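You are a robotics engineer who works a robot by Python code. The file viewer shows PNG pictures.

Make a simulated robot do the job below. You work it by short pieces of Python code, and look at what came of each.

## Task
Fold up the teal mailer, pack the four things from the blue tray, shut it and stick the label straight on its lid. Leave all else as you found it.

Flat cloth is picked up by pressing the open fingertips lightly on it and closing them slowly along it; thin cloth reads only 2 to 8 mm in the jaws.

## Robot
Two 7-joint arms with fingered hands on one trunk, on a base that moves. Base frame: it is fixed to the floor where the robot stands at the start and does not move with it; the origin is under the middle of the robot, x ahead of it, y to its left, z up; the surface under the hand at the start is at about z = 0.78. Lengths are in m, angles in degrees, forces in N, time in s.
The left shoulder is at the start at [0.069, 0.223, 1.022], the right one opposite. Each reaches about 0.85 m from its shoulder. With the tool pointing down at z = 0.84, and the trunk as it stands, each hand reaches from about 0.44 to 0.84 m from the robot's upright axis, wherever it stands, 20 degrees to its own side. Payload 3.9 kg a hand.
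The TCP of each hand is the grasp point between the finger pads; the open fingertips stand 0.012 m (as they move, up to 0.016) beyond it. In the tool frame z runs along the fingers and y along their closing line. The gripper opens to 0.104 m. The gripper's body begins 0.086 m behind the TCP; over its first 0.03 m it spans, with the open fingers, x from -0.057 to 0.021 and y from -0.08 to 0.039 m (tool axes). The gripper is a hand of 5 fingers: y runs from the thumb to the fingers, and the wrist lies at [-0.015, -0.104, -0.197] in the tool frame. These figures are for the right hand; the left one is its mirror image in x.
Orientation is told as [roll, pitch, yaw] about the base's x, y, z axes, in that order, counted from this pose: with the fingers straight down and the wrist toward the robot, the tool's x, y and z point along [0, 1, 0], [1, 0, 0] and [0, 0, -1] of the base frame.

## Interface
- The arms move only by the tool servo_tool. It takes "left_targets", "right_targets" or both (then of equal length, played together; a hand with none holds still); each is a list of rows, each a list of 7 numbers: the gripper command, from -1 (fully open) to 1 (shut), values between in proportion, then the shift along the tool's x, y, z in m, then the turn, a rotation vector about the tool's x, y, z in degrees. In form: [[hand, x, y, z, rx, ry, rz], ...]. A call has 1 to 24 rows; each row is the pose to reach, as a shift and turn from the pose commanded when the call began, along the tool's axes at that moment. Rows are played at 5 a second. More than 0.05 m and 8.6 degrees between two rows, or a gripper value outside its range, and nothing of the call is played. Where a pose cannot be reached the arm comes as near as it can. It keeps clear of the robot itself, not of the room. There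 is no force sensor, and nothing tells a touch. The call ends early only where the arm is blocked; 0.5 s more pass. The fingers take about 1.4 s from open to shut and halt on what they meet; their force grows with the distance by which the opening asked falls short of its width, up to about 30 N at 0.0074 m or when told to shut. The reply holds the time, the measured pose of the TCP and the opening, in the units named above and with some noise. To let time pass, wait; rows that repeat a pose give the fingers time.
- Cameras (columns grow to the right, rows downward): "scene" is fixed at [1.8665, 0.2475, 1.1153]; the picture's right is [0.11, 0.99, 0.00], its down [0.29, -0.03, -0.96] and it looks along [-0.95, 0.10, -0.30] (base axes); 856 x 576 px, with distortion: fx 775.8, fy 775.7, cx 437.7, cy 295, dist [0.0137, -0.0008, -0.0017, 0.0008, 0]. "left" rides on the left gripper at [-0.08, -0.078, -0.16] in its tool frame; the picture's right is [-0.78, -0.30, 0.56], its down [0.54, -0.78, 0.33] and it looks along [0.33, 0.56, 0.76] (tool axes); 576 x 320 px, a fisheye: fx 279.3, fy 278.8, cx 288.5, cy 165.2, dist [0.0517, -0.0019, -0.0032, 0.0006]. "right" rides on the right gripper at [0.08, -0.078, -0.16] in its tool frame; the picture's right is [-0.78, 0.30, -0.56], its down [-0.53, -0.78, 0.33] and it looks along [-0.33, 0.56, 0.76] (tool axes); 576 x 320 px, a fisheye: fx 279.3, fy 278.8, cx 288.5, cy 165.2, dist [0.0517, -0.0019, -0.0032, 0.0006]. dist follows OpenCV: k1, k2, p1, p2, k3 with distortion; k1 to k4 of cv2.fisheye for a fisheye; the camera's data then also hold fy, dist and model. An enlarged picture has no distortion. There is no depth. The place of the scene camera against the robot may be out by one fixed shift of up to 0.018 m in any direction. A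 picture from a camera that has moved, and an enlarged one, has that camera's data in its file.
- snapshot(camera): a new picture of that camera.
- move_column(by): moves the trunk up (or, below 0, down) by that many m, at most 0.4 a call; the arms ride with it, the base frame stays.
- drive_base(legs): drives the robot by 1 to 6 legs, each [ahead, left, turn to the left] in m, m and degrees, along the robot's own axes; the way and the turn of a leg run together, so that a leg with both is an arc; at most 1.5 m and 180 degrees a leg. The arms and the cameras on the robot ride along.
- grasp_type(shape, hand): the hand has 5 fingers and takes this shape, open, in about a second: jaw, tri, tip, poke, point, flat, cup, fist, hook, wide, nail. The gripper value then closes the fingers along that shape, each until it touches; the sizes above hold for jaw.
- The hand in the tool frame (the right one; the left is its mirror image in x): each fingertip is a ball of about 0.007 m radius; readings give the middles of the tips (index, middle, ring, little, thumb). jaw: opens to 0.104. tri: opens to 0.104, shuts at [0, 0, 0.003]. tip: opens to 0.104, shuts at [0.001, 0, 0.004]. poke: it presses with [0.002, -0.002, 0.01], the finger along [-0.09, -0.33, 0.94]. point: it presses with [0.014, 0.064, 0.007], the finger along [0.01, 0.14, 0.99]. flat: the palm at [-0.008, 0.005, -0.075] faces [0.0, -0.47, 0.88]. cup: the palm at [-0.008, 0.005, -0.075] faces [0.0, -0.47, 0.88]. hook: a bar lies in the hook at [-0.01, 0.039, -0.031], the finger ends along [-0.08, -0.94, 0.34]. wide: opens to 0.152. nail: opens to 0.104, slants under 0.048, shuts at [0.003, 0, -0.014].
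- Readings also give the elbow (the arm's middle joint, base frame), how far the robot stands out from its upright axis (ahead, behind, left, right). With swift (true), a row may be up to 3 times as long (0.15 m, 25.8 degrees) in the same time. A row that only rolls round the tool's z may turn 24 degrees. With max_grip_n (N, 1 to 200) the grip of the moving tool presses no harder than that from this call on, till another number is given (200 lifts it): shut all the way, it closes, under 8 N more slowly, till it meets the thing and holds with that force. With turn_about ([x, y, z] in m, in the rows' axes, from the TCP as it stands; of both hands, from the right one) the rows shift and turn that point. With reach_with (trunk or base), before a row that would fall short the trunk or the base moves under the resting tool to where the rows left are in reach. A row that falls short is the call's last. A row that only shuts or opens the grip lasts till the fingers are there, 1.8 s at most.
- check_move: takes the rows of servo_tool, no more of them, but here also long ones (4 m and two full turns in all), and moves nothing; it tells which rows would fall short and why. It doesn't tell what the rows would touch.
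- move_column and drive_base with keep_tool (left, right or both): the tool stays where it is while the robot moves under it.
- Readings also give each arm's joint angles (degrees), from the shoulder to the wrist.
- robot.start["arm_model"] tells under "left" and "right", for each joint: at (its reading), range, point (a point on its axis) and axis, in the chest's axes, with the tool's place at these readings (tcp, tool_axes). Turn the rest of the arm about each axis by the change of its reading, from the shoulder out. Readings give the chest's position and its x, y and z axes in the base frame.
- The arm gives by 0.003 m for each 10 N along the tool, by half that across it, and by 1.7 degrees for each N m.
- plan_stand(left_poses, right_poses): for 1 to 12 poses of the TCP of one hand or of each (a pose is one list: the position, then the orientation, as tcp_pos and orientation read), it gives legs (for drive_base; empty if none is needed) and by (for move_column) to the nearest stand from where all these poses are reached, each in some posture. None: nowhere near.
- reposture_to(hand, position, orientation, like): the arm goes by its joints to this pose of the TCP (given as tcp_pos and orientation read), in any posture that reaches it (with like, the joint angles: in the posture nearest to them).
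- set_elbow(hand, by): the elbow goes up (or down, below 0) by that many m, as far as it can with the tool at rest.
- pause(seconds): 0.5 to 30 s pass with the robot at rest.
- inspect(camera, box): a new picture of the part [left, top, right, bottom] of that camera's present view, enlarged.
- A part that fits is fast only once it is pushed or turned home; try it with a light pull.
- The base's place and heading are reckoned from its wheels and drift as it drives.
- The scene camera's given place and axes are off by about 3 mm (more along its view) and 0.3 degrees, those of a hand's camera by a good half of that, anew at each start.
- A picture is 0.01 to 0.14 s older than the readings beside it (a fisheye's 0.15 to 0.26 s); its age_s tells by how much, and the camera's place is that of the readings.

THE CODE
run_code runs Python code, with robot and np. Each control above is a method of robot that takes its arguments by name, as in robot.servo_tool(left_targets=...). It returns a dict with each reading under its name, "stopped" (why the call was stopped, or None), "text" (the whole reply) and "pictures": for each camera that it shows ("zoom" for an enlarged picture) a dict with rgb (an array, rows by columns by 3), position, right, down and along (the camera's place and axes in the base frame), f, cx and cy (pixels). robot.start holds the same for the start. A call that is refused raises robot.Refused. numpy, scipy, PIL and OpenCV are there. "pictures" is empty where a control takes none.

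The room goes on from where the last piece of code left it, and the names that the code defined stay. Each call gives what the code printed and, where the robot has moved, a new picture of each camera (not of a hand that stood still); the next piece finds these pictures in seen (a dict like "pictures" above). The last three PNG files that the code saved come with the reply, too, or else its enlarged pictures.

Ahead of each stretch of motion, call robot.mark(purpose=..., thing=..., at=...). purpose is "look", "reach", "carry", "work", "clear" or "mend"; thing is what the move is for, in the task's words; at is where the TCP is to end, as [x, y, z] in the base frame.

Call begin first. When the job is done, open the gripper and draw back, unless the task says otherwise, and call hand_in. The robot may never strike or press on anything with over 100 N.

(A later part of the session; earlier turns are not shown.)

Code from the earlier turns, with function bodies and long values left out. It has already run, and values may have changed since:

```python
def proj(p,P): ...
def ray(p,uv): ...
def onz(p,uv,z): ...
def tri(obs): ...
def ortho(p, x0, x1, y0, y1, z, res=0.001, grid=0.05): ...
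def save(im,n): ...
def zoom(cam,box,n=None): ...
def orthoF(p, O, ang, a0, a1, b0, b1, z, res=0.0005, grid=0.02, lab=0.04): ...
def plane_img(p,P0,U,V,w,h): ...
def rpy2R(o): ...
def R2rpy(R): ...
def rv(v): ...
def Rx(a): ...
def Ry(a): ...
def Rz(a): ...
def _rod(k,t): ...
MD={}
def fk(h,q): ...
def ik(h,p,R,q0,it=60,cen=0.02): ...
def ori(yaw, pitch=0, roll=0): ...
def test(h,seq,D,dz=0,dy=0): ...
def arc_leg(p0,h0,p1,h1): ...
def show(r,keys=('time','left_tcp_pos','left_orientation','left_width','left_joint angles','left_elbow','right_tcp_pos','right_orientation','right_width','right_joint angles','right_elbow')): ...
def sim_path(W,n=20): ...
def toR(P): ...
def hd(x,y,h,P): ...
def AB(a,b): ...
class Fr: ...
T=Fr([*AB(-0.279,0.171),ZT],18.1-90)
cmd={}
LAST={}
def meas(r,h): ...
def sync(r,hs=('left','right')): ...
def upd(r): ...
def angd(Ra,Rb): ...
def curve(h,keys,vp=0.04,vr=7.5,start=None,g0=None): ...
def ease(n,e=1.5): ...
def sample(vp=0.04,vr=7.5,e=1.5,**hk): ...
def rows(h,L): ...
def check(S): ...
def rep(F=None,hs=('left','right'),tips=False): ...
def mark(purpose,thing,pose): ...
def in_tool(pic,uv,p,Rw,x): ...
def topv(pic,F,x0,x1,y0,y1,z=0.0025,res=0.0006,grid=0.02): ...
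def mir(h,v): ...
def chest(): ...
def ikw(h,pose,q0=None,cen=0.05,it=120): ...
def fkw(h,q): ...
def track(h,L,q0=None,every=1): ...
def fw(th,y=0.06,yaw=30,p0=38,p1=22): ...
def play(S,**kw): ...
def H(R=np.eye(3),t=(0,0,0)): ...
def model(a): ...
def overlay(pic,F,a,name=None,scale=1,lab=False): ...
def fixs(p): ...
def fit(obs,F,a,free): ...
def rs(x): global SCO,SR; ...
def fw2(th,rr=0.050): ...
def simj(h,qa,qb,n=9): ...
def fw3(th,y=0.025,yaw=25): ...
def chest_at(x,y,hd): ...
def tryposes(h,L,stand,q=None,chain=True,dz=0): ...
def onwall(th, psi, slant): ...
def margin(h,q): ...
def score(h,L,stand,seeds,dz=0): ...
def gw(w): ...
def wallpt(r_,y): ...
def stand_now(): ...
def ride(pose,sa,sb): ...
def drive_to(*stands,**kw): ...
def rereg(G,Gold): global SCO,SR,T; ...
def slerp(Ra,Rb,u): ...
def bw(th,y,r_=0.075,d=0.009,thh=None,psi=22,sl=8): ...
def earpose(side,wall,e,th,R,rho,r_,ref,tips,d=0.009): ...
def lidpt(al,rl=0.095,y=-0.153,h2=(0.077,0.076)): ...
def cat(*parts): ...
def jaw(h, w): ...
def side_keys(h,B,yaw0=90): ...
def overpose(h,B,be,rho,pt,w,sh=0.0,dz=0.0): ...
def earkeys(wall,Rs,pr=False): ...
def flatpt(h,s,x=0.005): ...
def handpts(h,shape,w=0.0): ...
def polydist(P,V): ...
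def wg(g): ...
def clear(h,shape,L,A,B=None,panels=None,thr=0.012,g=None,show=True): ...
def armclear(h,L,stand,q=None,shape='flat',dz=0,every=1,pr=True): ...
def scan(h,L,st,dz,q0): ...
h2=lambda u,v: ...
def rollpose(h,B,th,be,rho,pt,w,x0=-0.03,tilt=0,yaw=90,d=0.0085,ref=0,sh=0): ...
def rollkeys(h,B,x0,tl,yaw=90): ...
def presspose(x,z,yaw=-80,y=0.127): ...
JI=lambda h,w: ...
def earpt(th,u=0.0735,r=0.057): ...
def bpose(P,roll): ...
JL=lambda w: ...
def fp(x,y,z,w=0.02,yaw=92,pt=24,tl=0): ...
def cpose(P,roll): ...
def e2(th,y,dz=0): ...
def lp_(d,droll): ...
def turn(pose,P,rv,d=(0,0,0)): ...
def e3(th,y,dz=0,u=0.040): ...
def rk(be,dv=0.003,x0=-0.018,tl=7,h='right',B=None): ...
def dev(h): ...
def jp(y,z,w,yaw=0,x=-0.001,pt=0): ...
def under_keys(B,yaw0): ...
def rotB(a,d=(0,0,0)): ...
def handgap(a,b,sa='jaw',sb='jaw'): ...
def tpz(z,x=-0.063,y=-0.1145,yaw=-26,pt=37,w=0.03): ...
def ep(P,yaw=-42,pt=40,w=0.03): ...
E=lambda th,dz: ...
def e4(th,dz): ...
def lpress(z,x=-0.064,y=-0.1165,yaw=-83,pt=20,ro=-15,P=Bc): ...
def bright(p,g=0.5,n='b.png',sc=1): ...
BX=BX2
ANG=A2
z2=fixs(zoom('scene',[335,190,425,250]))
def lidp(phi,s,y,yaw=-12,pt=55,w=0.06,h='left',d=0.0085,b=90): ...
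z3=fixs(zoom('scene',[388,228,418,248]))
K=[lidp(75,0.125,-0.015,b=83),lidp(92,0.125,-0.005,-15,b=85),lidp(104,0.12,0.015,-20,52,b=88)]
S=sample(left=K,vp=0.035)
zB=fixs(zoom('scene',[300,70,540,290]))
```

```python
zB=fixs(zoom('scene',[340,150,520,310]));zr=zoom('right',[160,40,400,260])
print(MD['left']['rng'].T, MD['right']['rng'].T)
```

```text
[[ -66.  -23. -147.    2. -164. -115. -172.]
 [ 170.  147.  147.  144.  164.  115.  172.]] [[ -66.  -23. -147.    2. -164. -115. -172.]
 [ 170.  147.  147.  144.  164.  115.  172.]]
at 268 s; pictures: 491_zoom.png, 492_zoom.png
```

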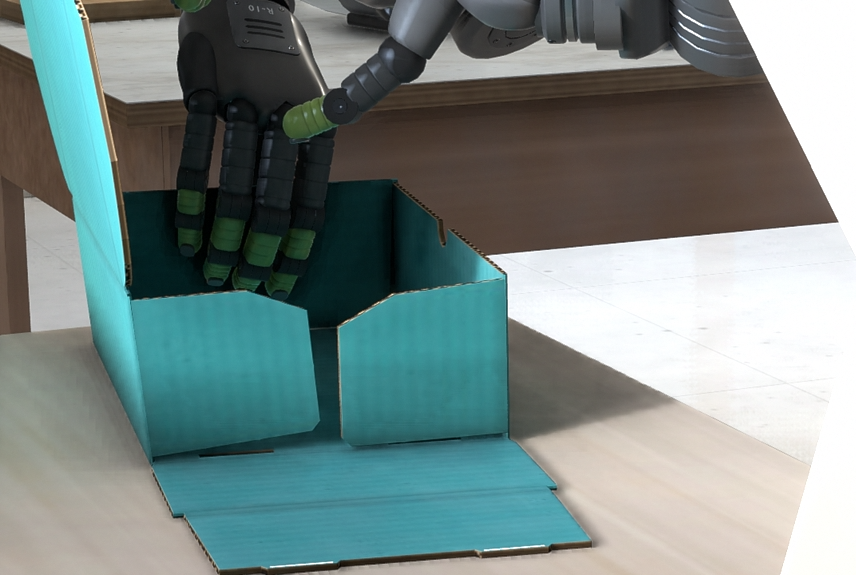

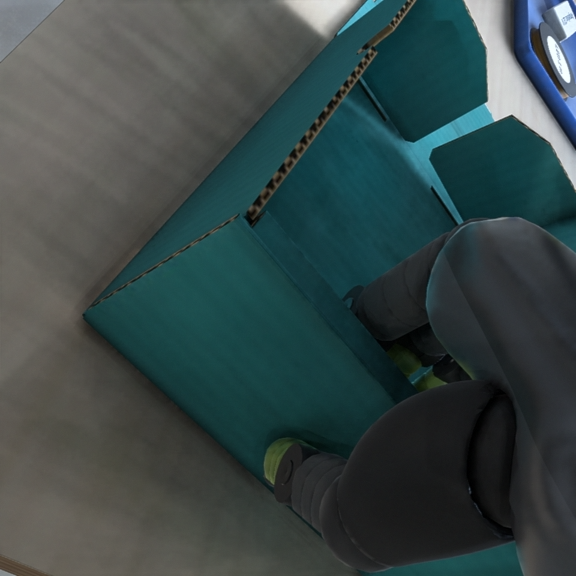

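```python
obs=[(zB,(150,461),'b',3),(zB,(130,297),'b',2),(zB,(510,436),'f',0),(zB,(507,275),'f',1),(zB,(94,343),'b',0),(zr,(83,315),'sr',0),(zr,(249,220),'f',2),(zB,(396,183),'f',2),(zB,(557,487),'sl',2),(zB,(592,542),'il',2),(zB,(247,290),'ebl',3),(zB,(307,309),'ebl',2),(zB,(394,293),'efl',3),(zB,(338,325),'efl',2),(zr,(512,115),'ebl',3),(zr,(484,45),'efl',3),(zB,(80,5),'dl',4)]
BX2,A2=fit(obs,BX,dict(ANG,b=83,lid=-3),['x','y','yaw','f','b','efl','ebl','lid'])
overlay(zB,BX2,A2,'o1.png');overlay(zr,BX2,A2,'o2.png')
```

```text
fit {'x': 3.7, 'y': 0.9, 'yaw': -0.6, 'f': -0.4, 'b': 5.3, 'efl': -3.7, 'ebl': -0.5, 'lid': -7.4} -> {'f': 89.9, 'b': 88.3, 'efl': 86.3, 'ebl': 89.5, 'lid': -10.4} T [0.1595 0.172 ] -9.6 res [ 1.4 -0.   5.2 -2.4 -1.4  1.   0.4 -0.9 -0.6 -2.3  0.1 -1.  -1.1 -1.1
 -0.9 -1.6 -0.5 -0.2  1.   0.3  7.3  2.4  4.3  4.2 -0.1  0.4  2.5 -0.3
 14.7 13.5  1.8  3.   1.7  6.5]
at 268 s; pictures: o1.png, o2.png
```

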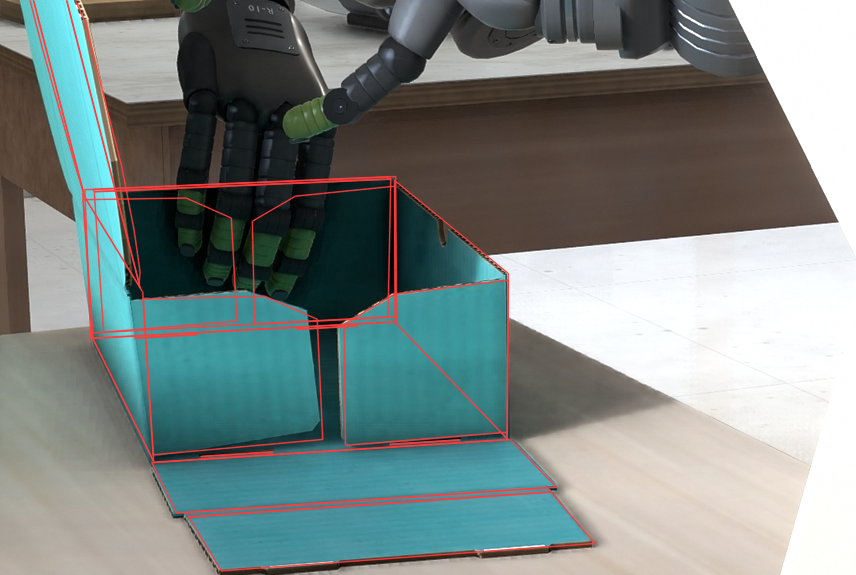

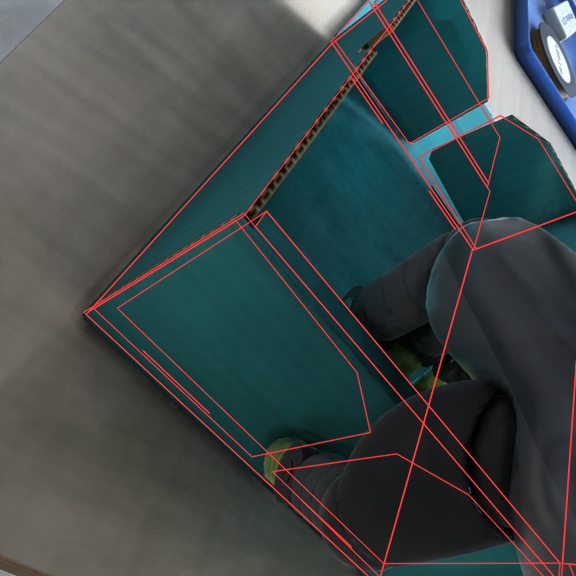

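```python
obs[14]=(zr,(512,115),'ebl',2);obs.append((zr,(486,103),'efl',2))
BX2,A2=fit(obs,BX,dict(ANG,b=83,lid=-3),['x','y','yaw','f','b','efl','ebl','lid'])
BX=BX2;ANG=A2
st=stand_now();print(st)
pin=BX.l(meas(LAST,'right')[0])
def TF(pose,th,dps=0,d=(0,0,0)):
    k=turn(pose,[0,-0.12,0],[th,0,0]);k=turn(k,[pin[0],pin[1],0],[0,0,dps],d);return (*k,*pose[2:])
def TFp(P,th,dps=0): return TF((BX.w(P),np.eye(3)),th,dps)[0]
def upose(P,yaw,pt,w,ro=0):
    R=BX.R@ori(yaw,pt,ro);return (np.array(P)-R@jaw('left',w)[0],R,gw(w))
qL=np.array(LAST['left_joint angles'])
for dps in (0,10,20):
  for th,pt,w in ((17,52,0.09),(13,55,0.06)):
    qr,e,a,W=ikw('right',TF(cmd['right'],th,dps),cen=0.02)
    print('dps',dps,'th',th,'right',qr.round(0),round(margin('right',qr)))
    for yaw in (-40,-55,-70):
        P=TFp([-0.045,0.252,-0.025],th,dps);k=upose(P,yaw+dps,pt,w)
        tb=T.l(k[0]+k[1]@jaw('left',w)[1])
        print('  yaw',yaw,'tip',T.l(P).round(3),'thumb',tb.round(3),end='');armclear('left',[k]*3,st,shape='jaw',every=9,pr=False)
        q,wst=armclear('left',[k]*4,st,shape='jaw',pr=False);q,e,a,W=ikw('left',k,q,cen=0.0);print(q.round(0),'e %.3f'%e,'m',round(margin('left',q)),'sign',round(wst*1000),'elb',T.l(W[3]).round(2),'wr',T.l(W[5]).round(2))
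```

```text
fit {'x': 3.8, 'y': 1.0, 'yaw': -0.7, 'f': -0.3, 'b': 0.8, 'efl': -1.8, 'ebl': -2.8, 'lid': -0.4} -> {'f': 90.0, 'b': 83.8, 'efl': 88.2, 'ebl': 87.2, 'lid': -3.4} T [0.1595 0.172 ] -9.6 res [ 1.3 -0.  -0.6 -1.6 -1.5  1.   0.2 -0.9 -0.7 -2.3  0.2 -1.  -1.  -1.
 -1.  -1.6 -0.7 -0.2  0.8  0.4  1.9 -0.4 -0.2 -0.2 -0.7  0.1  1.7 -0.7
  1.   0.3  1.7  3.7  1.3  5.9  0.6 -1.4]
(np.float64(-0.32256773046887677), np.float64(0.16872626011689879), np.float64(-5.847387829978658))
dps 0 th 17 right [ 38.  35. -39.  95.  92. -62. -69.] 49
  yaw -40 tip [0.156 0.419 0.085] thumb [0.105 0.462 0.004][-16.  64.  -7.  98.  -1.  38.  54.] e 0.000 m 46 sign 50 elb [-0.28  0.68  0.21] wr [-0.01  0.62  0.09]
  yaw -55 tip [0.156 0.419 0.085] thumb [0.118 0.473 0.004][  9.  68. -31.  83.  -4.  58.  59.] e 0.000 m 51 sign -4 elb [-0.22  0.68  0.23] wr [0.05 0.65 0.09]
  yaw -70 tip [0.156 0.419 0.085] thumb [0.133 0.481 0.004][ 32.  63. -48.  66. -12.  78.  65.] e 0.000 m 37 sign -33 elb [-0.16  0.66  0.22] wr [0.11 0.67 0.09]
dps 0 th 13 right [ 40.  35. -41.  96.  88. -63. -65.] 48
  yaw -40 tip [0.157 0.424 0.059] thumb [ 0.12  0.45 -0.  ][-11.  59. -10.  93.  -4.  42.  53.] e 0.000 m 51 sign 33 elb [-0.27  0.67  0.18] wr [0.   0.61 0.06]
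  yaw -55 tip [0.157 0.424 0.059] thumb [ 0.128  0.459 -0.   ][ 10.  63. -31.  79.  -5.  61.  58.] e 0.000 m 48 sign -21 elb [-0.21  0.67  0.2 ] wr [0.05 0.65 0.06]
  yaw -70 tip [0.157 0.424 0.059] thumb [ 0.138  0.465 -0.   ][ 31.  59. -47.  61. -12.  82.  63.] e 0.000 m 33 sign -38 elb [-0.15  0.65  0.2 ] wr [0.12 0.67 0.06]
dps 10 th 17 right [ 42.  32. -40.  88.  99. -70. -79.] 45
  yaw -40 tip [0.093 0.418 0.085] thumb [0.035 0.451 0.004][-39.  49.  14. 115. -13.  28.  55.] e 0.000 m 27 sign 126 elb [-0.38  0.65  0.19] wr [-0.1   0.58  0.09]
  yaw -55 tip [0.093 0.418 0.085] thumb [0.046 0.465 0.004][-32.  64.   5. 103.  -3.  45.  52.] e 0.000 m 34 sign 82 elb [-0.31  0.69  0.23] wr [-0.05  0.63  0.09]
  yaw -70 tip [0.093 0.418 0.085] thumb [0.06  0.475 0.004][ -8.  72. -20.  90.  -3.  62.  55.] e 0.000 m 53 sign 32 elb [-0.25  0.69  0.25] wr [0.01 0.66 0.09]
dps 10 th 13 right [ 44.  32. -42.  89.  95. -71. -76.] 44
  yaw -40 tip [0.093 0.423 0.059] thumb [ 0.052  0.442 -0.   ][-34.  45.  10. 109. -14.  33.  54.] e 0.000 m 32 sign 114 elb [-0.38  0.63  0.16] wr [-0.09  0.58  0.06]
  yaw -55 tip [0.093 0.423 0.059] thumb [ 0.058  0.452 -0.   ][-26.  60.  -1.  98.  -5.  48.  52.] e 0.000 m 40 sign 69 elb [-0.31  0.67  0.2 ] wr [-0.05  0.63  0.06]
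  yaw -70 tip [0.093 0.423 0.059] thumb [ 0.067  0.46  -0.   ][ -4.  67. -22.  86.  -5.  65.  55.] e 0.000 m 50 sign 18 elb [-0.25  0.68  0.22] wr [0.01 0.66 0.06]
dps 20 th 17 right [ 47.  29. -43.  80. 103. -79. -89.] 36
  yaw -40 tip [0.031 0.406 0.085] thumb [-0.032  0.429  0.004][-50.  28.  19. 127. -28.  24.  58.] e 0.000 m 16 sign 191 elb [-0.48  0.57  0.17] wr [-0.19  0.54  0.09]
  yaw -55 tip [0.031 0.406 0.085] thumb [-0.024  0.444  0.004][-50.  45.  19. 118. -16.  36.  55.] e 0.000 m 16 sign 162 elb [-0.42  0.64  0.21] wr [-0.15  0.59  0.09]
  yaw -70 tip [0.031 0.406 0.085] thumb [-0.012  0.457  0.004][-46.  61.  14. 108.  -7.  50.  52.] e 0.000 m 20 sign 119 elb [-0.35  0.68  0.24] wr [-0.09  0.63  0.09]
dps 20 th 13 right [ 48.  29. -44.  82. 100. -79. -85.] 36
  yaw -40 tip [0.03  0.411 0.059] thumb [-0.014  0.423 -0.   ][-46.  25.  18. 122. -28.  29.  56.] e 0.000 m 20 sign 182 elb [-0.47  0.55  0.15] wr [-0.18  0.54  0.06]
  yaw -55 tip [0.03  0.411 0.059] thumb [-0.009  0.434 -0.   ][-45.  43.  15. 113. -16.  40.  53.] e 0.000 m 21 sign 150 elb [-0.42  0.63  0.18] wr [-0.14  0.59  0.06]
  yaw -70 tip [0.03  0.411 0.059] thumb [-0.002  0.443 -0.   ][-39.  59.   7. 104.  -7.  53.  50.] e 0.000 m 27 sign 108 elb [-0.34  0.68  0.22] wr [-0.09  0.63  0.06]
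at 268 s; pictures: none, as the robot has not moved
```

```python
def earth(b,dz=0,u=0.060,v=0.0647,yaw=-58,pt=52,w=0.06,y=0.119):
    t=np.radians(b);E=np.array([0.079+v*np.cos(t)-u*np.sin(t),y,0.00125+v*np.sin(t)+u*np.cos(t)])
    hd=np.array([np.cos(np.radians(yaw)),np.sin(np.radians(yaw)),0])
    return (*BX.pose(E+0.011*hd+[-0.002,0,0.0055+dz],ori(yaw,pt),jaw('left',w)[1]),gw(w))
K=[earth(84,0.045,yaw=-45,y=0.10),earth(84,0.012),earth(84,0),earth(88,-0.001),earth(91.5,-0.003)]
for k,b in zip(K,(84,84,84,88,91)): print(b,BX.l(k[0]+k[1]@jaw('left',0.06)[1]).round(3));clear('left','jaw',[k],dict(ANG,b=b),thr=0.015)
S=cat(dict(left=K[:2],vp=0.04),dict(left=K[2:],vp=0.008))
print(len(S['left']))
armclear('left',S['left'],stand_now(),shape='jaw',every=2);check(S)
```

```text
84 [0.032 0.092 0.122]
  0 ['lid-fing 13', 'dl-fing 15']
84 [0.03  0.11  0.089]
  0 ['ebl-thumb 10', 'lid-fing 9', 'dl-fing 10']
84 [0.03  0.11  0.077]
  0 ['ebl-thumb 0', 'lid-fing 7', 'dl-fing 8']
88 [0.025 0.11  0.073]
  0 ['ebl-thumb -1', 'lid-fing 2', 'dl-fing 2']
91 [0.021 0.11  0.067]
  0 ['efl-thumb 14', 'ebl-thumb -2', 'lid-fing -2', 'dl-fing -1']
12
  0 [ 21.  34. -35. 126.  -6. -35.  42.] err 0.000 m 17 elb [-0.16  0.55  0.09] wr [0.   0.32 0.2 ] sign 190 table 127
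  2 [ 34.  51. -44. 115.  14. -11.  42.] err 0.000 m 29 elb [-0.13  0.62  0.17] wr [0.07 0.39 0.2 ] sign 160 table 134
  4 [ 58.  60. -74. 102.  23.  15.  46.] err 0.000 m 41 elb [-0.1   0.64  0.25] wr [0.12 0.44 0.19] sign 124 table 145
  6 [ 65.  58. -86.  92.  16.  32.  53.] err 0.000 m 52 elb [-0.08  0.64  0.26] wr [0.15 0.46 0.16] sign 96 table 117
  8 [ 64.  58. -85.  90.  16.  33.  52.] err 0.000 m 53 elb [-0.08  0.63  0.26] wr [0.15 0.46 0.15] sign 95 table 107
  10 [ 61.  58. -84.  91.  16.  33.  51.] err 0.000 m 53 elb [-0.09  0.64  0.25] wr [0.14 0.47 0.14] sign 94 table 97
  11 [ 61.  58. -83.  91.  16.  33.  51.] err 0.000 m 53 elb [-0.09  0.64  0.25] wr [0.14 0.47 0.14] sign 94 table 94
check(12 rows): every row is in reach
at 268 s; pictures: scene
```

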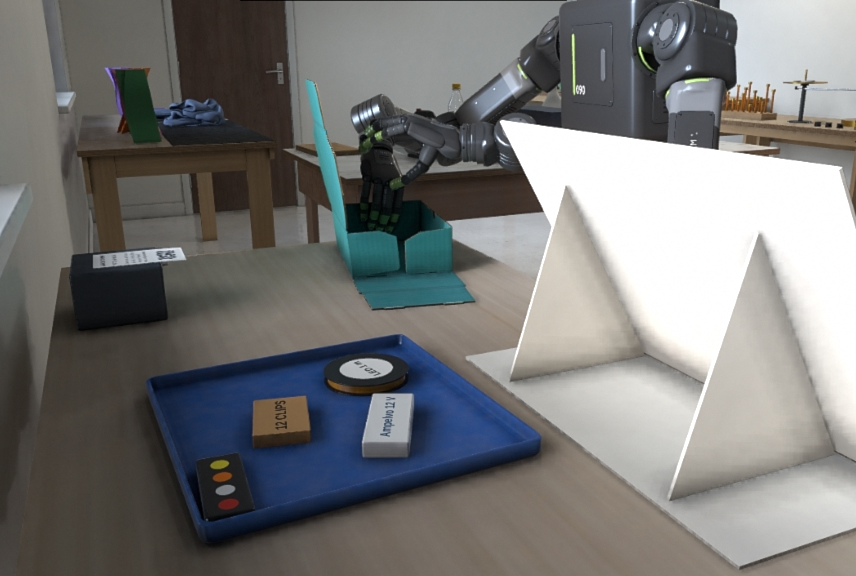

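```python
def earth(b,dz=0,u=0.060,v=0.0647,yaw=-58,pt=52,w=0.06,y=0.119,ro=12):
    t=np.radians(b);E=np.array([0.079+v*np.cos(t)-u*np.sin(t),y,0.00125+v*np.sin(t)+u*np.cos(t)])
    hd=np.array([np.cos(np.radians(yaw)),np.sin(np.radians(yaw)),0])
    return (*BX.pose(E+0.012*hd+[-0.002,0,0.0055+dz],ori(yaw,pt,ro),jaw('left',w)[1]),gw(w))
K=[earth(84,0.045,yaw=-45,y=0.10,ro=8),earth(84,0.012),earth(84,0),earth(88,-0.001),earth(91.5,-0.003)]
clear('left','jaw',K[-1:],dict(ANG,b=91),thr=0.015)
S=cat(dict(left=K[:2],vp=0.04),dict(left=K[2:],vp=0.008))
q,ws=armclear('left',S['left'],stand_now(),shape='jaw',every=20)
if check(S) and ws>0.05:
    mark('mend','back wall of the mailer',K[-1])
    play(S);rep(BX,['left'],tips=True)
    zB=fixs(zoom('scene',[340,150,520,310]));overlay(zB,BX,dict(ANG,b=90),'o1.png')
```

```text
0 ['efl-thumb 13', 'ebl-thumb -2', 'lid-fing 11', 'dl-fing 14']
  0 [ 21.  34. -35. 126.  -7. -35.  42.] err 0.000 m 17 elb [-0.16  0.55  0.09] wr [0.   0.32 0.2 ] sign 190 table 126
  11 [ 56.  58. -77.  94.  11.  30.  41.] err 0.000 m 49 elb [-0.1   0.64  0.24] wr [0.12 0.46 0.14] sign 102 table 96
check(12 rows): every row is in reach
left t 270.5 tcp [ 26.4  88.7 100.5] dev mm [-0.9  0.9  3.6] deg 0.2 w 0.0563 q [ 55  59 -76  96  10  29  42] elb [-0.1   0.64  0.24]
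   tips [[31.2, 61.0, 125.8], [45.7, 69.4, 129.0], [55.6, 79.0, 134.8], [63.6, 93.4, 147.8], [22.8, 108.0, 73.7]]
at 271 s; pictures: scene, left, o1.png
```

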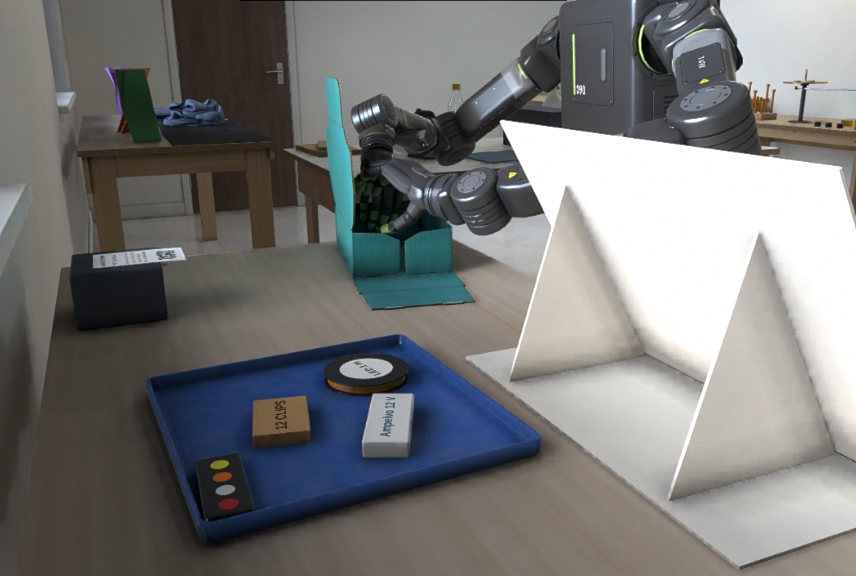

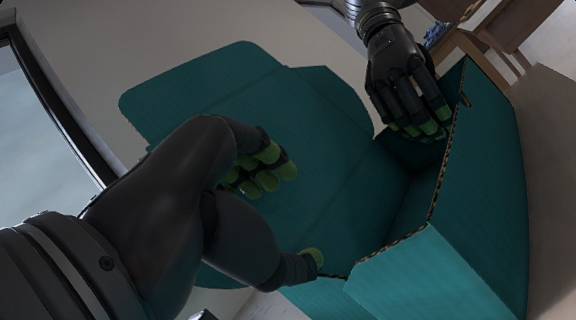

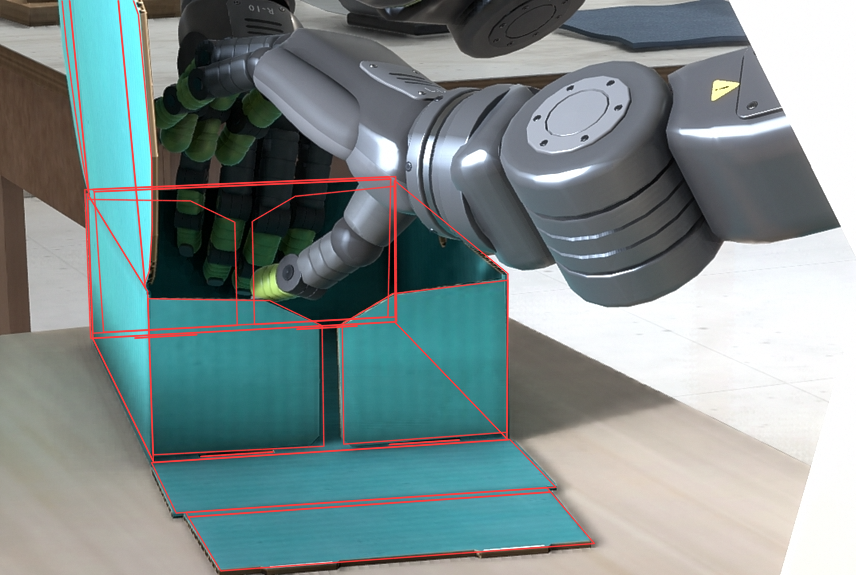

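```python
K=[earth(91,0.012,y=0.121),earth(91,0.035,y=0.150,ro=8)]
S=sample(left=K,vp=0.025)
mark('clear','back wall of the mailer',K[-1])
play(S);rep(BX)
zB=fixs(zoom('scene',[340,150,520,310]));overlay(zB,BX,dict(ANG,b=90),'o1.png')
```

```text
left t 272.3 tcp [ 30.9 120.5 136.8] dev mm [1.2 0.6 1. ] deg 0.5 w 0.0604 q [ 61  64 -78  96   9  32  52] elb [-0.1   0.66  0.27]
right t 272.3 tcp [  -8.8 -117.8   32. ] dev mm [-2.2 -1.9  1.7] deg 0.3 w 0.0075 q [ 47  32 -47  99  76 -71 -52] elb [-0.13 -0.24  0.15]
at 272 s; pictures: scene, left, o1.png
```

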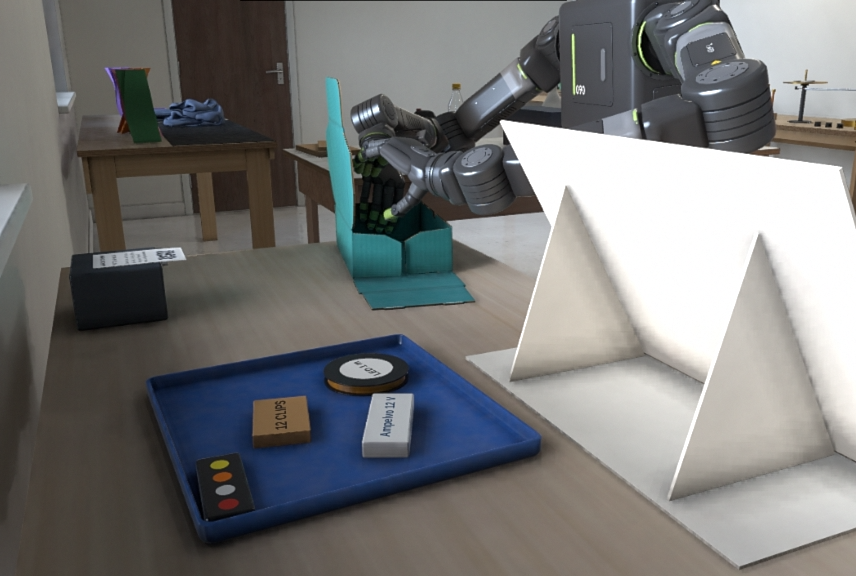

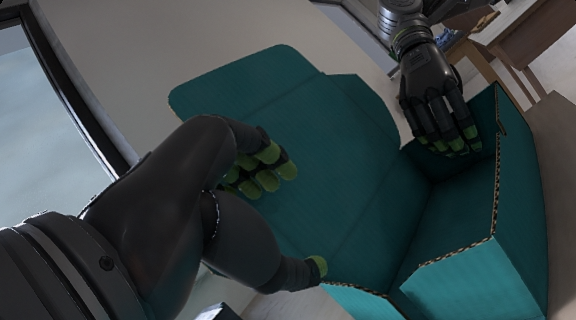

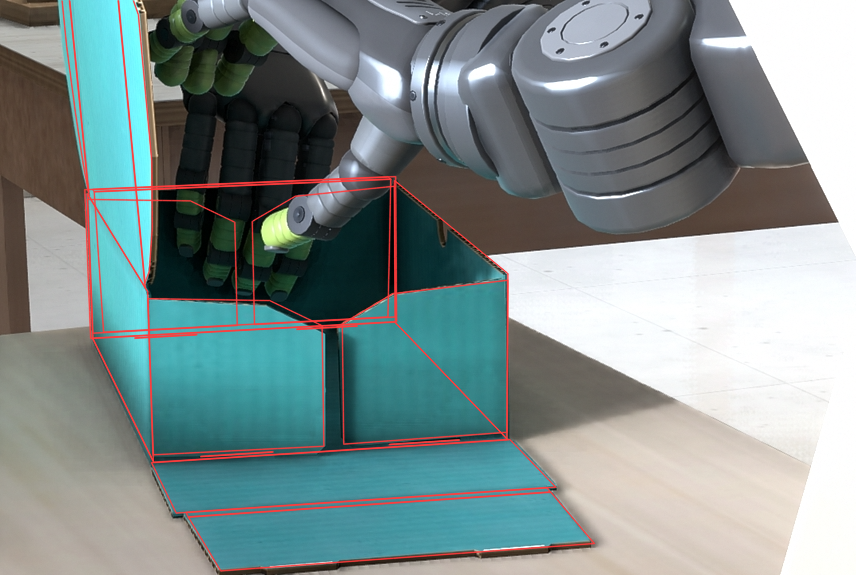

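```python
z2=fixs(zoom('scene',[390,225,435,285]));zr=zoom('right',[290,30,410,150]);zl=zoom('left',[350,220,510,320])
for z,n in ((z2,'o1.png'),(zr,'o2.png'),(zl,'o3.png')): overlay(z,BX,dict(ANG,b=90,ebl=90,efl=90),n)
```

```text
at 272 s; pictures: o1.png, o2.png, o3.png
```

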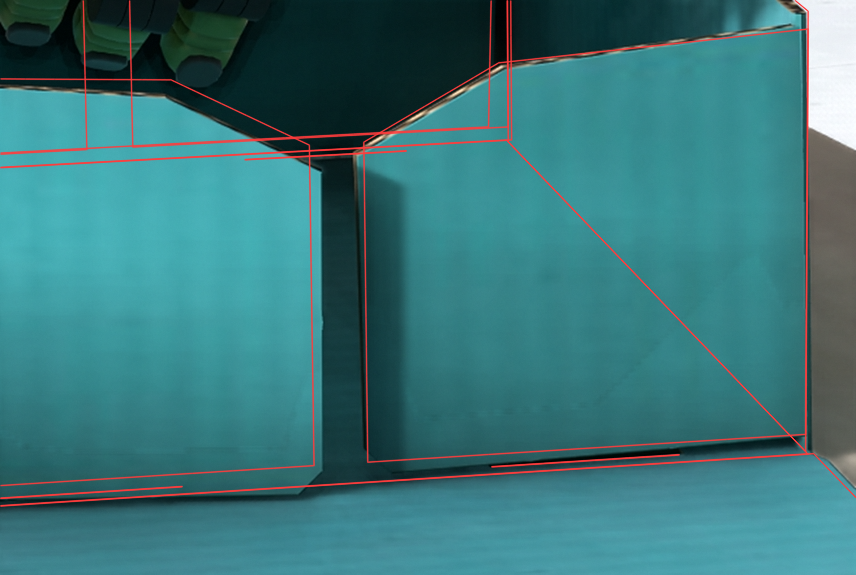

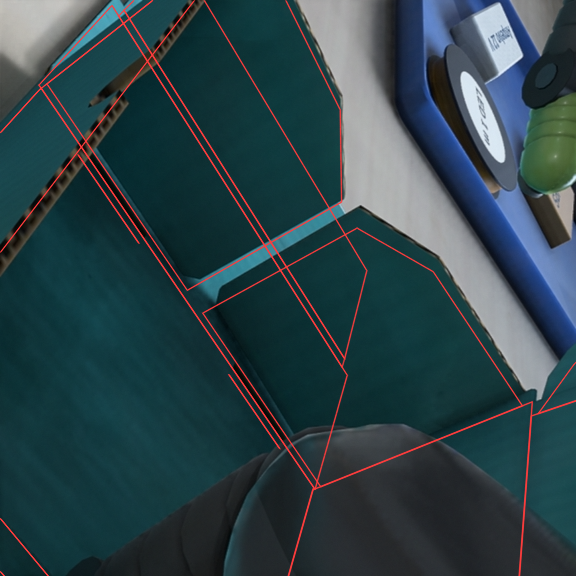

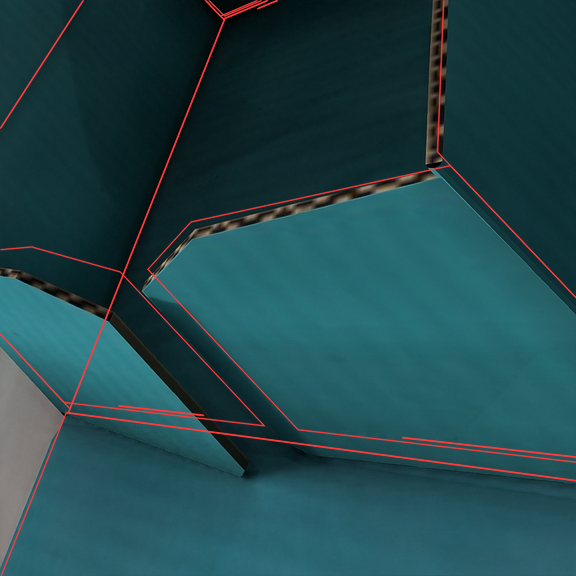

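```python
def fpz(x,y,z,yaw,pt,w,ro=0,h='left'): return (*BX.pose([x,y,z],ori(yaw,pt,ro),jaw(h,w)[0]),gw(w))
K=[fpz(0.025,0.150,0.125,-64,47,0.04,4),fpz(0.008,0.155,0.065,-70,42,0.02),fpz(0.010,0.135,0.038,-72,40,0.015),fpz(0.011,0.088,0.038,-72,40,0.015)]
S=cat(dict(left=K[:3],vp=0.035),dict(left=K[3:],vp=0.02))
clear('left','jaw',S['left'],dict(ANG,b=90,ebl=80),thr=0.008)
armclear('left',S['left'],stand_now(),shape='jaw',every=2);check(S)
```

```text
4 ['efl-fing 3', 'ebl-fing -3']
  5 ['efl-fing -4', 'ebl-fing -8']
  6 ['efl-fing -3', 'ebl-fing -8']
  7 ['efl-thumb -6', 'ebl-fing -5']
  8 ['efl-thumb -5', 'ebl-fing 2']
  0 [ 63.  65. -81.  93.   7.  37.  56.] err 0.000 m 50 elb [-0.11  0.66  0.28] wr [0.14 0.51 0.18] sign 74 table 134
  2 [ 65.  64. -87.  84.  -2.  49.  64.] err 0.000 m 51 elb [-0.1   0.66  0.28] wr [0.15 0.55 0.15] sign 41 table 105
  4 [ 64.  58. -90.  78.  -6.  51.  65.] err 0.000 m 47 elb [-0.08  0.63  0.26] wr [0.16 0.52 0.12] sign 51 table 73
  6 [ 64.  56. -89.  81.  -7.  47.  66.] err 0.000 m 49 elb [-0.08  0.63  0.25] wr [0.16 0.5  0.12] sign 66 table 73
  8 [ 63.  55. -88.  83.  -8.  44.  67.] err 0.000 m 51 elb [-0.07  0.62  0.25] wr [0.16 0.48 0.12] sign 81 table 73
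check(9 rows): every row is in reach
at 272 s; pictures: scene
```

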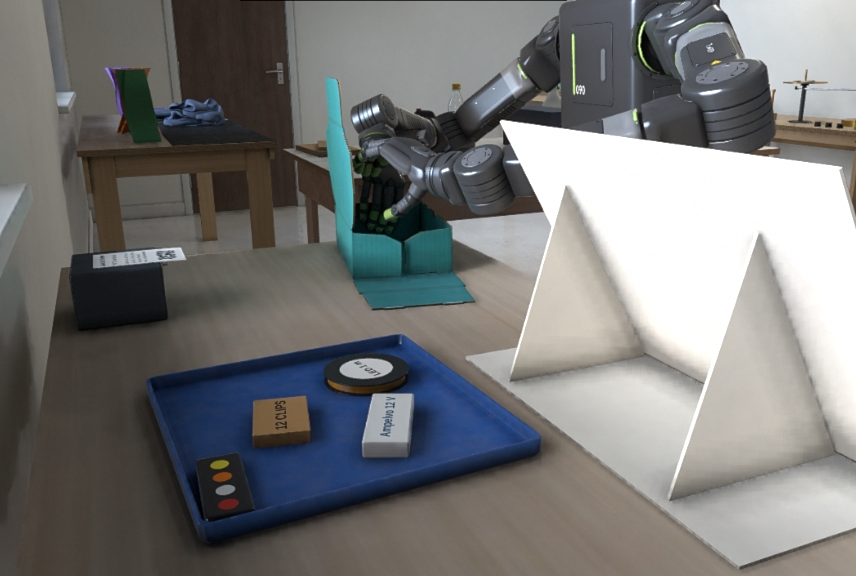

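```python
ANG.update(b=90,ebl=80)
Kl=[TF(fpz(0.020,0.150,0.135,-62,48,0.045,5),0,8),TF(fpz(0.008,0.163,0.085,-68,43,0.025),0,16),TF(fpz(0.008,0.160,0.045,-72,40,0.015),0,20)]
Kr=[TF((*cmd['right'],1.0),0,a) for a in (10,20)]
S=sample(left=Kl,right=Kr,vp=0.025,vr=3.5)
print(len(S['left']))
q,ws=armclear('left',S['left'],stand_now(),shape='jaw',every=3);armclear('right',S['right'],stand_now(),shape='jaw',every=20)
n=len(S['left'])
for i,k in enumerate(S['left']):
    a=angd(S['right'][i][1],cmd['right'][1]);o=TFp([0,0,0],0,a);Bi=BX.sub(*BX.l(o)[:2],a)
    r=clear('left','jaw',[k],ANG,B=Bi,thr=0.012,show=False);print(i,round(a),r)
print(check(S),ws)
```

```text
9
  0 [ 60.  66. -78.  97.   9.  33.  52.] err 0.000 m 47 elb [-0.11  0.66  0.27] wr [0.13 0.5  0.18] sign 87 table 135
  3 [ 52.  77. -76. 106.  15.  31.  47.] err 0.000 m 37 elb [-0.17  0.69  0.29] wr [0.06 0.54 0.17] sign 84 table 128
  6 [ 44.  81. -77. 113.  21.  27.  39.] err 0.000 m 31 elb [-0.19  0.7   0.3 ] wr [0.01 0.54 0.14] sign 105 table 102
  8 [ 40.  79. -77. 113.  23.  24.  34.] err 0.000 m 31 elb [-0.19  0.7   0.29] wr [-0.    0.53  0.12] sign 112 table 80
  0 [ 48.  32. -48.  98.  77. -71. -53.] err 0.000 m 44 elb [-0.12 -0.24  0.15] wr [ 0.11 -0.06  0.22] sign 549 table 999
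  8 [ 54.  29. -52.  88.  89. -79. -74.] err 0.000 m 36 elb [-0.1  -0.23  0.17] wr [ 0.15 -0.06  0.22] sign 542 table 999
0 1 [[]]
1 4 [[]]
2 6 [[]]
3 9 [[]]
4 11 [[]]
5 14 [[]]
6 16 [[]]
7 19 [[]]
8 20 [[]]
check(9 rows): every row is in reach
True 0.08157402420016463
at 272 s; pictures: scene
```

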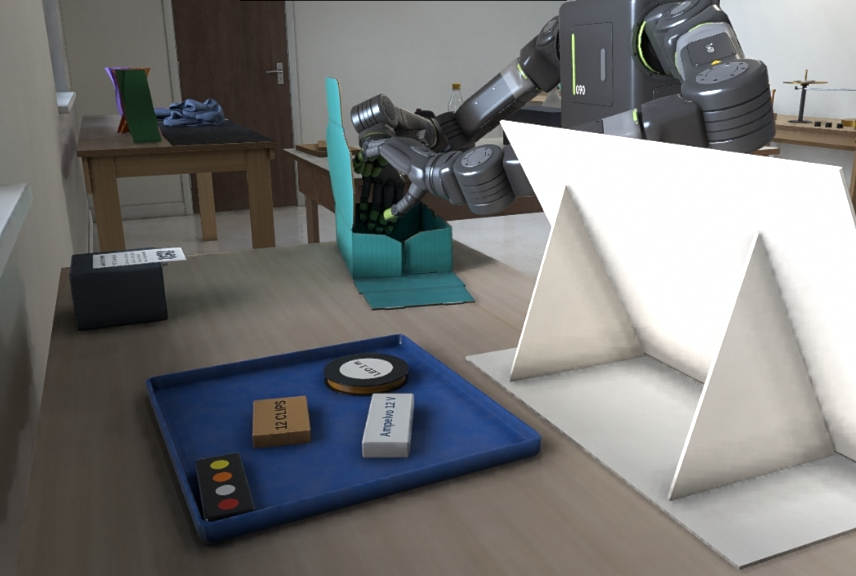

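```python
mark('reach','left ears of the mailer',Kl[-1])
o=TFp([0,0,0],0,20);Bexp=BX.sub(*BX.l(o)[:2],20)
play(S);rep(Bexp,tips=True)
zB=fixs(zoom('scene',[350,150,560,310]));overlay(zB,Bexp,ANG,'o1.png');zr=zoom('right',[160,20,420,260]);overlay(zr,Bexp,ANG,'o2.png')
```

```text
left t 274.6 tcp [ -6.2 169.6  38.8] dev mm [0.4 0.  0.1] deg 0.3 w 0.0177 q [ 40  80 -77 114  23  24  33] elb [-0.19  0.7   0.29]
   tips [[-8.1, 157.6, 44.5], [9.0, 159.9, 45.2], [22.9, 167.1, 48.8], [36.0, 178.0, 58.6], [-8.8, 178.5, 30.4]]
right t 274.6 tcp [  -9.4 -115.6   32. ] dev mm [-2.8  0.3  1.7] deg 0.6 w 0.0065 q [ 51  29 -48  90  88 -80 -74] elb [-0.11 -0.22  0.16]
   tips [[-22.6, -103.7, 26.7], [-1.0, -105.0, 31.7], [17.0, -107.8, 38.6], [27.6, -104.8, 52.2], [-13.5, -122.6, 29.1]]
at 275 s; pictures: scene, right, left, o1.png, o2.png
```

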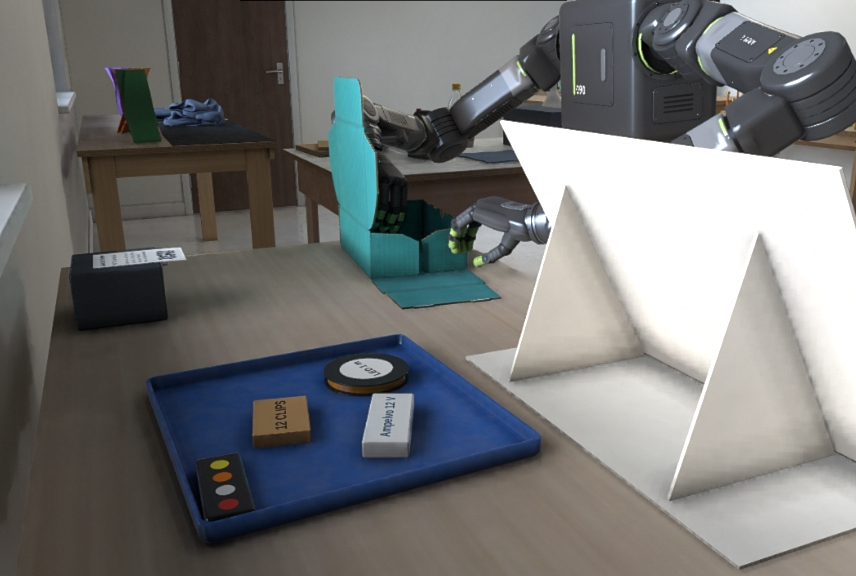

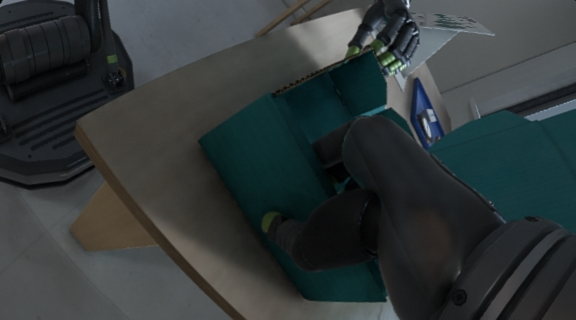

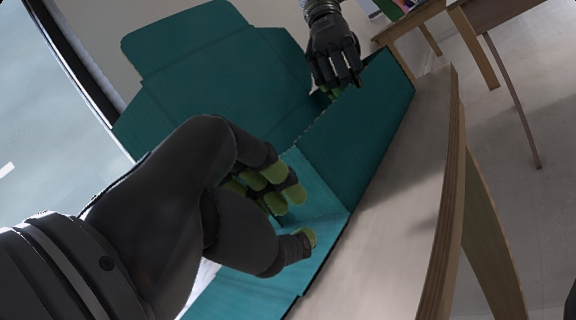

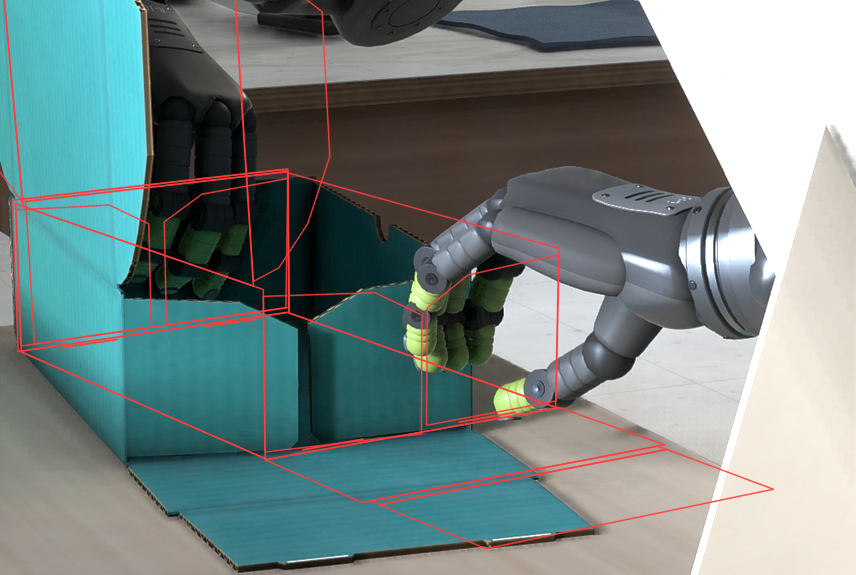

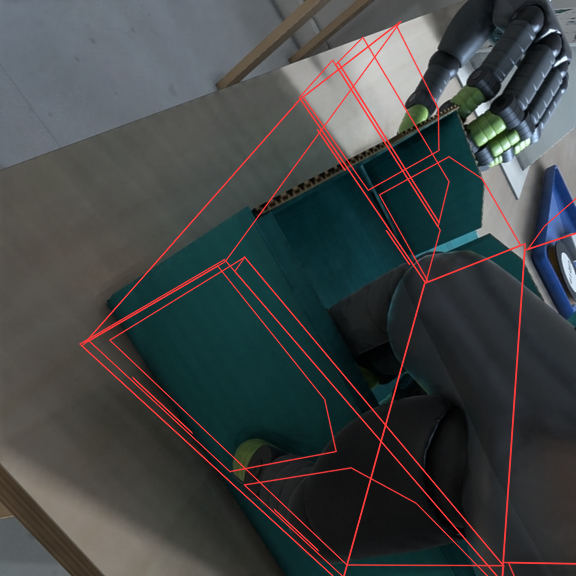

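```python
obs=[(zB,(127,464),'b',3),(zB,(124,293),'b',2),(zB,(473,430),'f',0),(zB,(20,352),'b',0),(zr,(108,299),'sr',0),(zr,(254,212),'f',2),(zr,(459,109),'f',1),(zB,(316,179),'f',2),(zB,(541,478),'sl',2),(zB,(594,529),'il',2),(zB,(240,301),'ebl',3),(zB,(297,328),'ebl',2),(zB,(362,289),'efl',3),(zB,(309,321),'efl',2),(zr,(483,228),'efl',2)]
BX2,A2=fit(obs,BX,ANG,['x','y','yaw','f','b','efl','ebl'])
overlay(zB,BX2,A2,'o1.png');overlay(zr,BX2,A2,'o2.png');rep(BX2,tips=True)
```

```text
fit {'x': -16.1, 'y': 3.7, 'yaw': 4.8, 'f': 0.3, 'b': 0.0, 'efl': 1.5, 'ebl': 2.9} -> {'f': 90.3, 'b': 90.0, 'efl': 89.7, 'ebl': 82.9} T [0.1443 0.1784] -4.9 res [-0.1 -0.3 -0.8  0.  -1.2  1.3 -0.8 -4.8  1.7 -1.   0.3 -0.4 -1.7 -1.8
 -1.  -0.2 -1.9  0.5  0.6  1.8  1.6  0.3 -0.5 -0.6 -1.1  0.8  0.6  0.3
 -2.2 -0.9]
left t 274.6 tcp [-76.  156.4  38.8] dev mm [0.4 0.1 0.1] deg 0.3 w 0.0177 q [ 40  80 -77 114  23  24  33] elb [-0.19  0.7   0.29]
   tips [[-74.6, 144.2, 44.5], [-58.7, 151.0, 45.2], [-47.2, 161.6, 48.8], [-37.4, 175.5, 58.6], [-80.8, 164.3, 30.4]]
right t 274.6 tcp [  -4.2 -119.7   32. ] dev mm [-2.8 -0.4  1.7] deg 0.6 w 0.0065 q [ 51  29 -48  90  88 -80 -74] elb [-0.11 -0.22  0.16]
   tips [[-20.0, -111.7, 26.7], [1.2, -107.3, 31.7], [19.3, -105.2, 38.6], [28.7, -99.5, 52.2], [-6.3, -127.5, 29.1]]
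at 275 s; pictures: o1.png, o2.png
```

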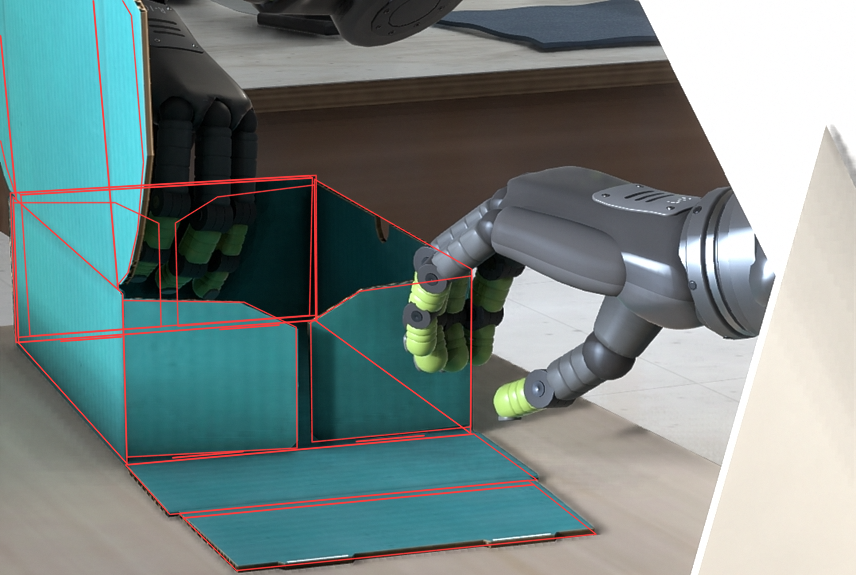

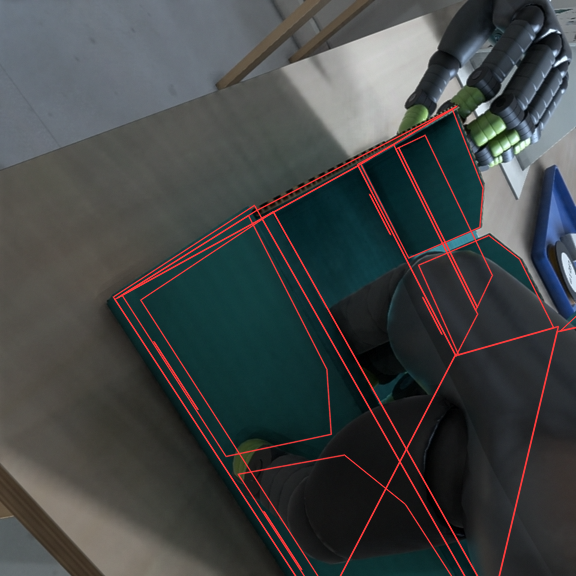

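```python
BX=BX2;ANG=A2
pin=BX.l(meas(LAST,'right')[0])
K=[fpz(-0.01,0.152,0.040,-66,40,0.015),fpz(0.009,0.135,0.038,-70,40,0.015),fpz(0.011,0.086,0.038,-70,40,0.015)]
S=cat(dict(left=K[:2],right=[TF((*cmd['right'],1.0),0,-10)],vp=0.025),dict(left=K[2:],vp=0.02))
clear('left','jaw',S['left'],ANG,thr=0.004)
q,ws=armclear('left',S['left'],stand_now(),shape='jaw',every=3)
if check(S) and ws>0.04:
    mark('work','left ears of the mailer',K[-1])
    play(S);rep(BX)
    zB=fixs(zoom('scene',[350,150,560,310]));overlay(zB,BX,ANG,'o1.png');zr=zoom('right',[160,20,420,260]);overlay(zr,BX,ANG,'o2.png')
```

```text
3 ['ebl-fing 1']
  4 ['efl-fing -3', 'ebl-fing -6']
  5 ['efl-fing -3', 'ebl-fing -9']
  6 ['efl-thumb -7', 'ebl-fing -6']
  7 ['efl-thumb -7', 'ebl-fing 1']
  0 [ 45.  77. -80. 109.  16.  26.  42.] err 0.000 m 34 elb [-0.18  0.69  0.29] wr [0.02 0.53 0.12] sign 98 table 79
  3 [ 58.  65. -86.  91.  -3.  40.  62.] err 0.000 m 53 elb [-0.12  0.66  0.26] wr [0.11 0.53 0.12] sign 62 table 73
  6 [ 58.  62. -85.  94.  -4.  34.  63.] err 0.000 m 50 elb [-0.1   0.65  0.25] wr [0.11 0.48 0.12] sign 89 table 73
  7 [ 58.  61. -85.  94.  -5.  32.  63.] err 0.000 m 49 elb [-0.1   0.65  0.25] wr [0.11 0.48 0.12] sign 94 table 73
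check(8 rows): every row is in reach
left t 276.8 tcp [-1.9 93.5 31.6] dev mm [ 2.1 -1.6 -0.1] deg 0.1 w 0.0144 q [ 61  61 -89  95  -1  32  61] elb [-0.1   0.65  0.26]
right t 276.8 tcp [  -3.4 -121.5   31.4] dev mm [-2.  -1.7  1.1] deg 0.4 w 0.0077 q [ 49  31 -48  94  83 -75 -64] elb [-0.12 -0.23  0.16]
at 277 s; pictures: scene, right, left, o1.png, o2.png
```

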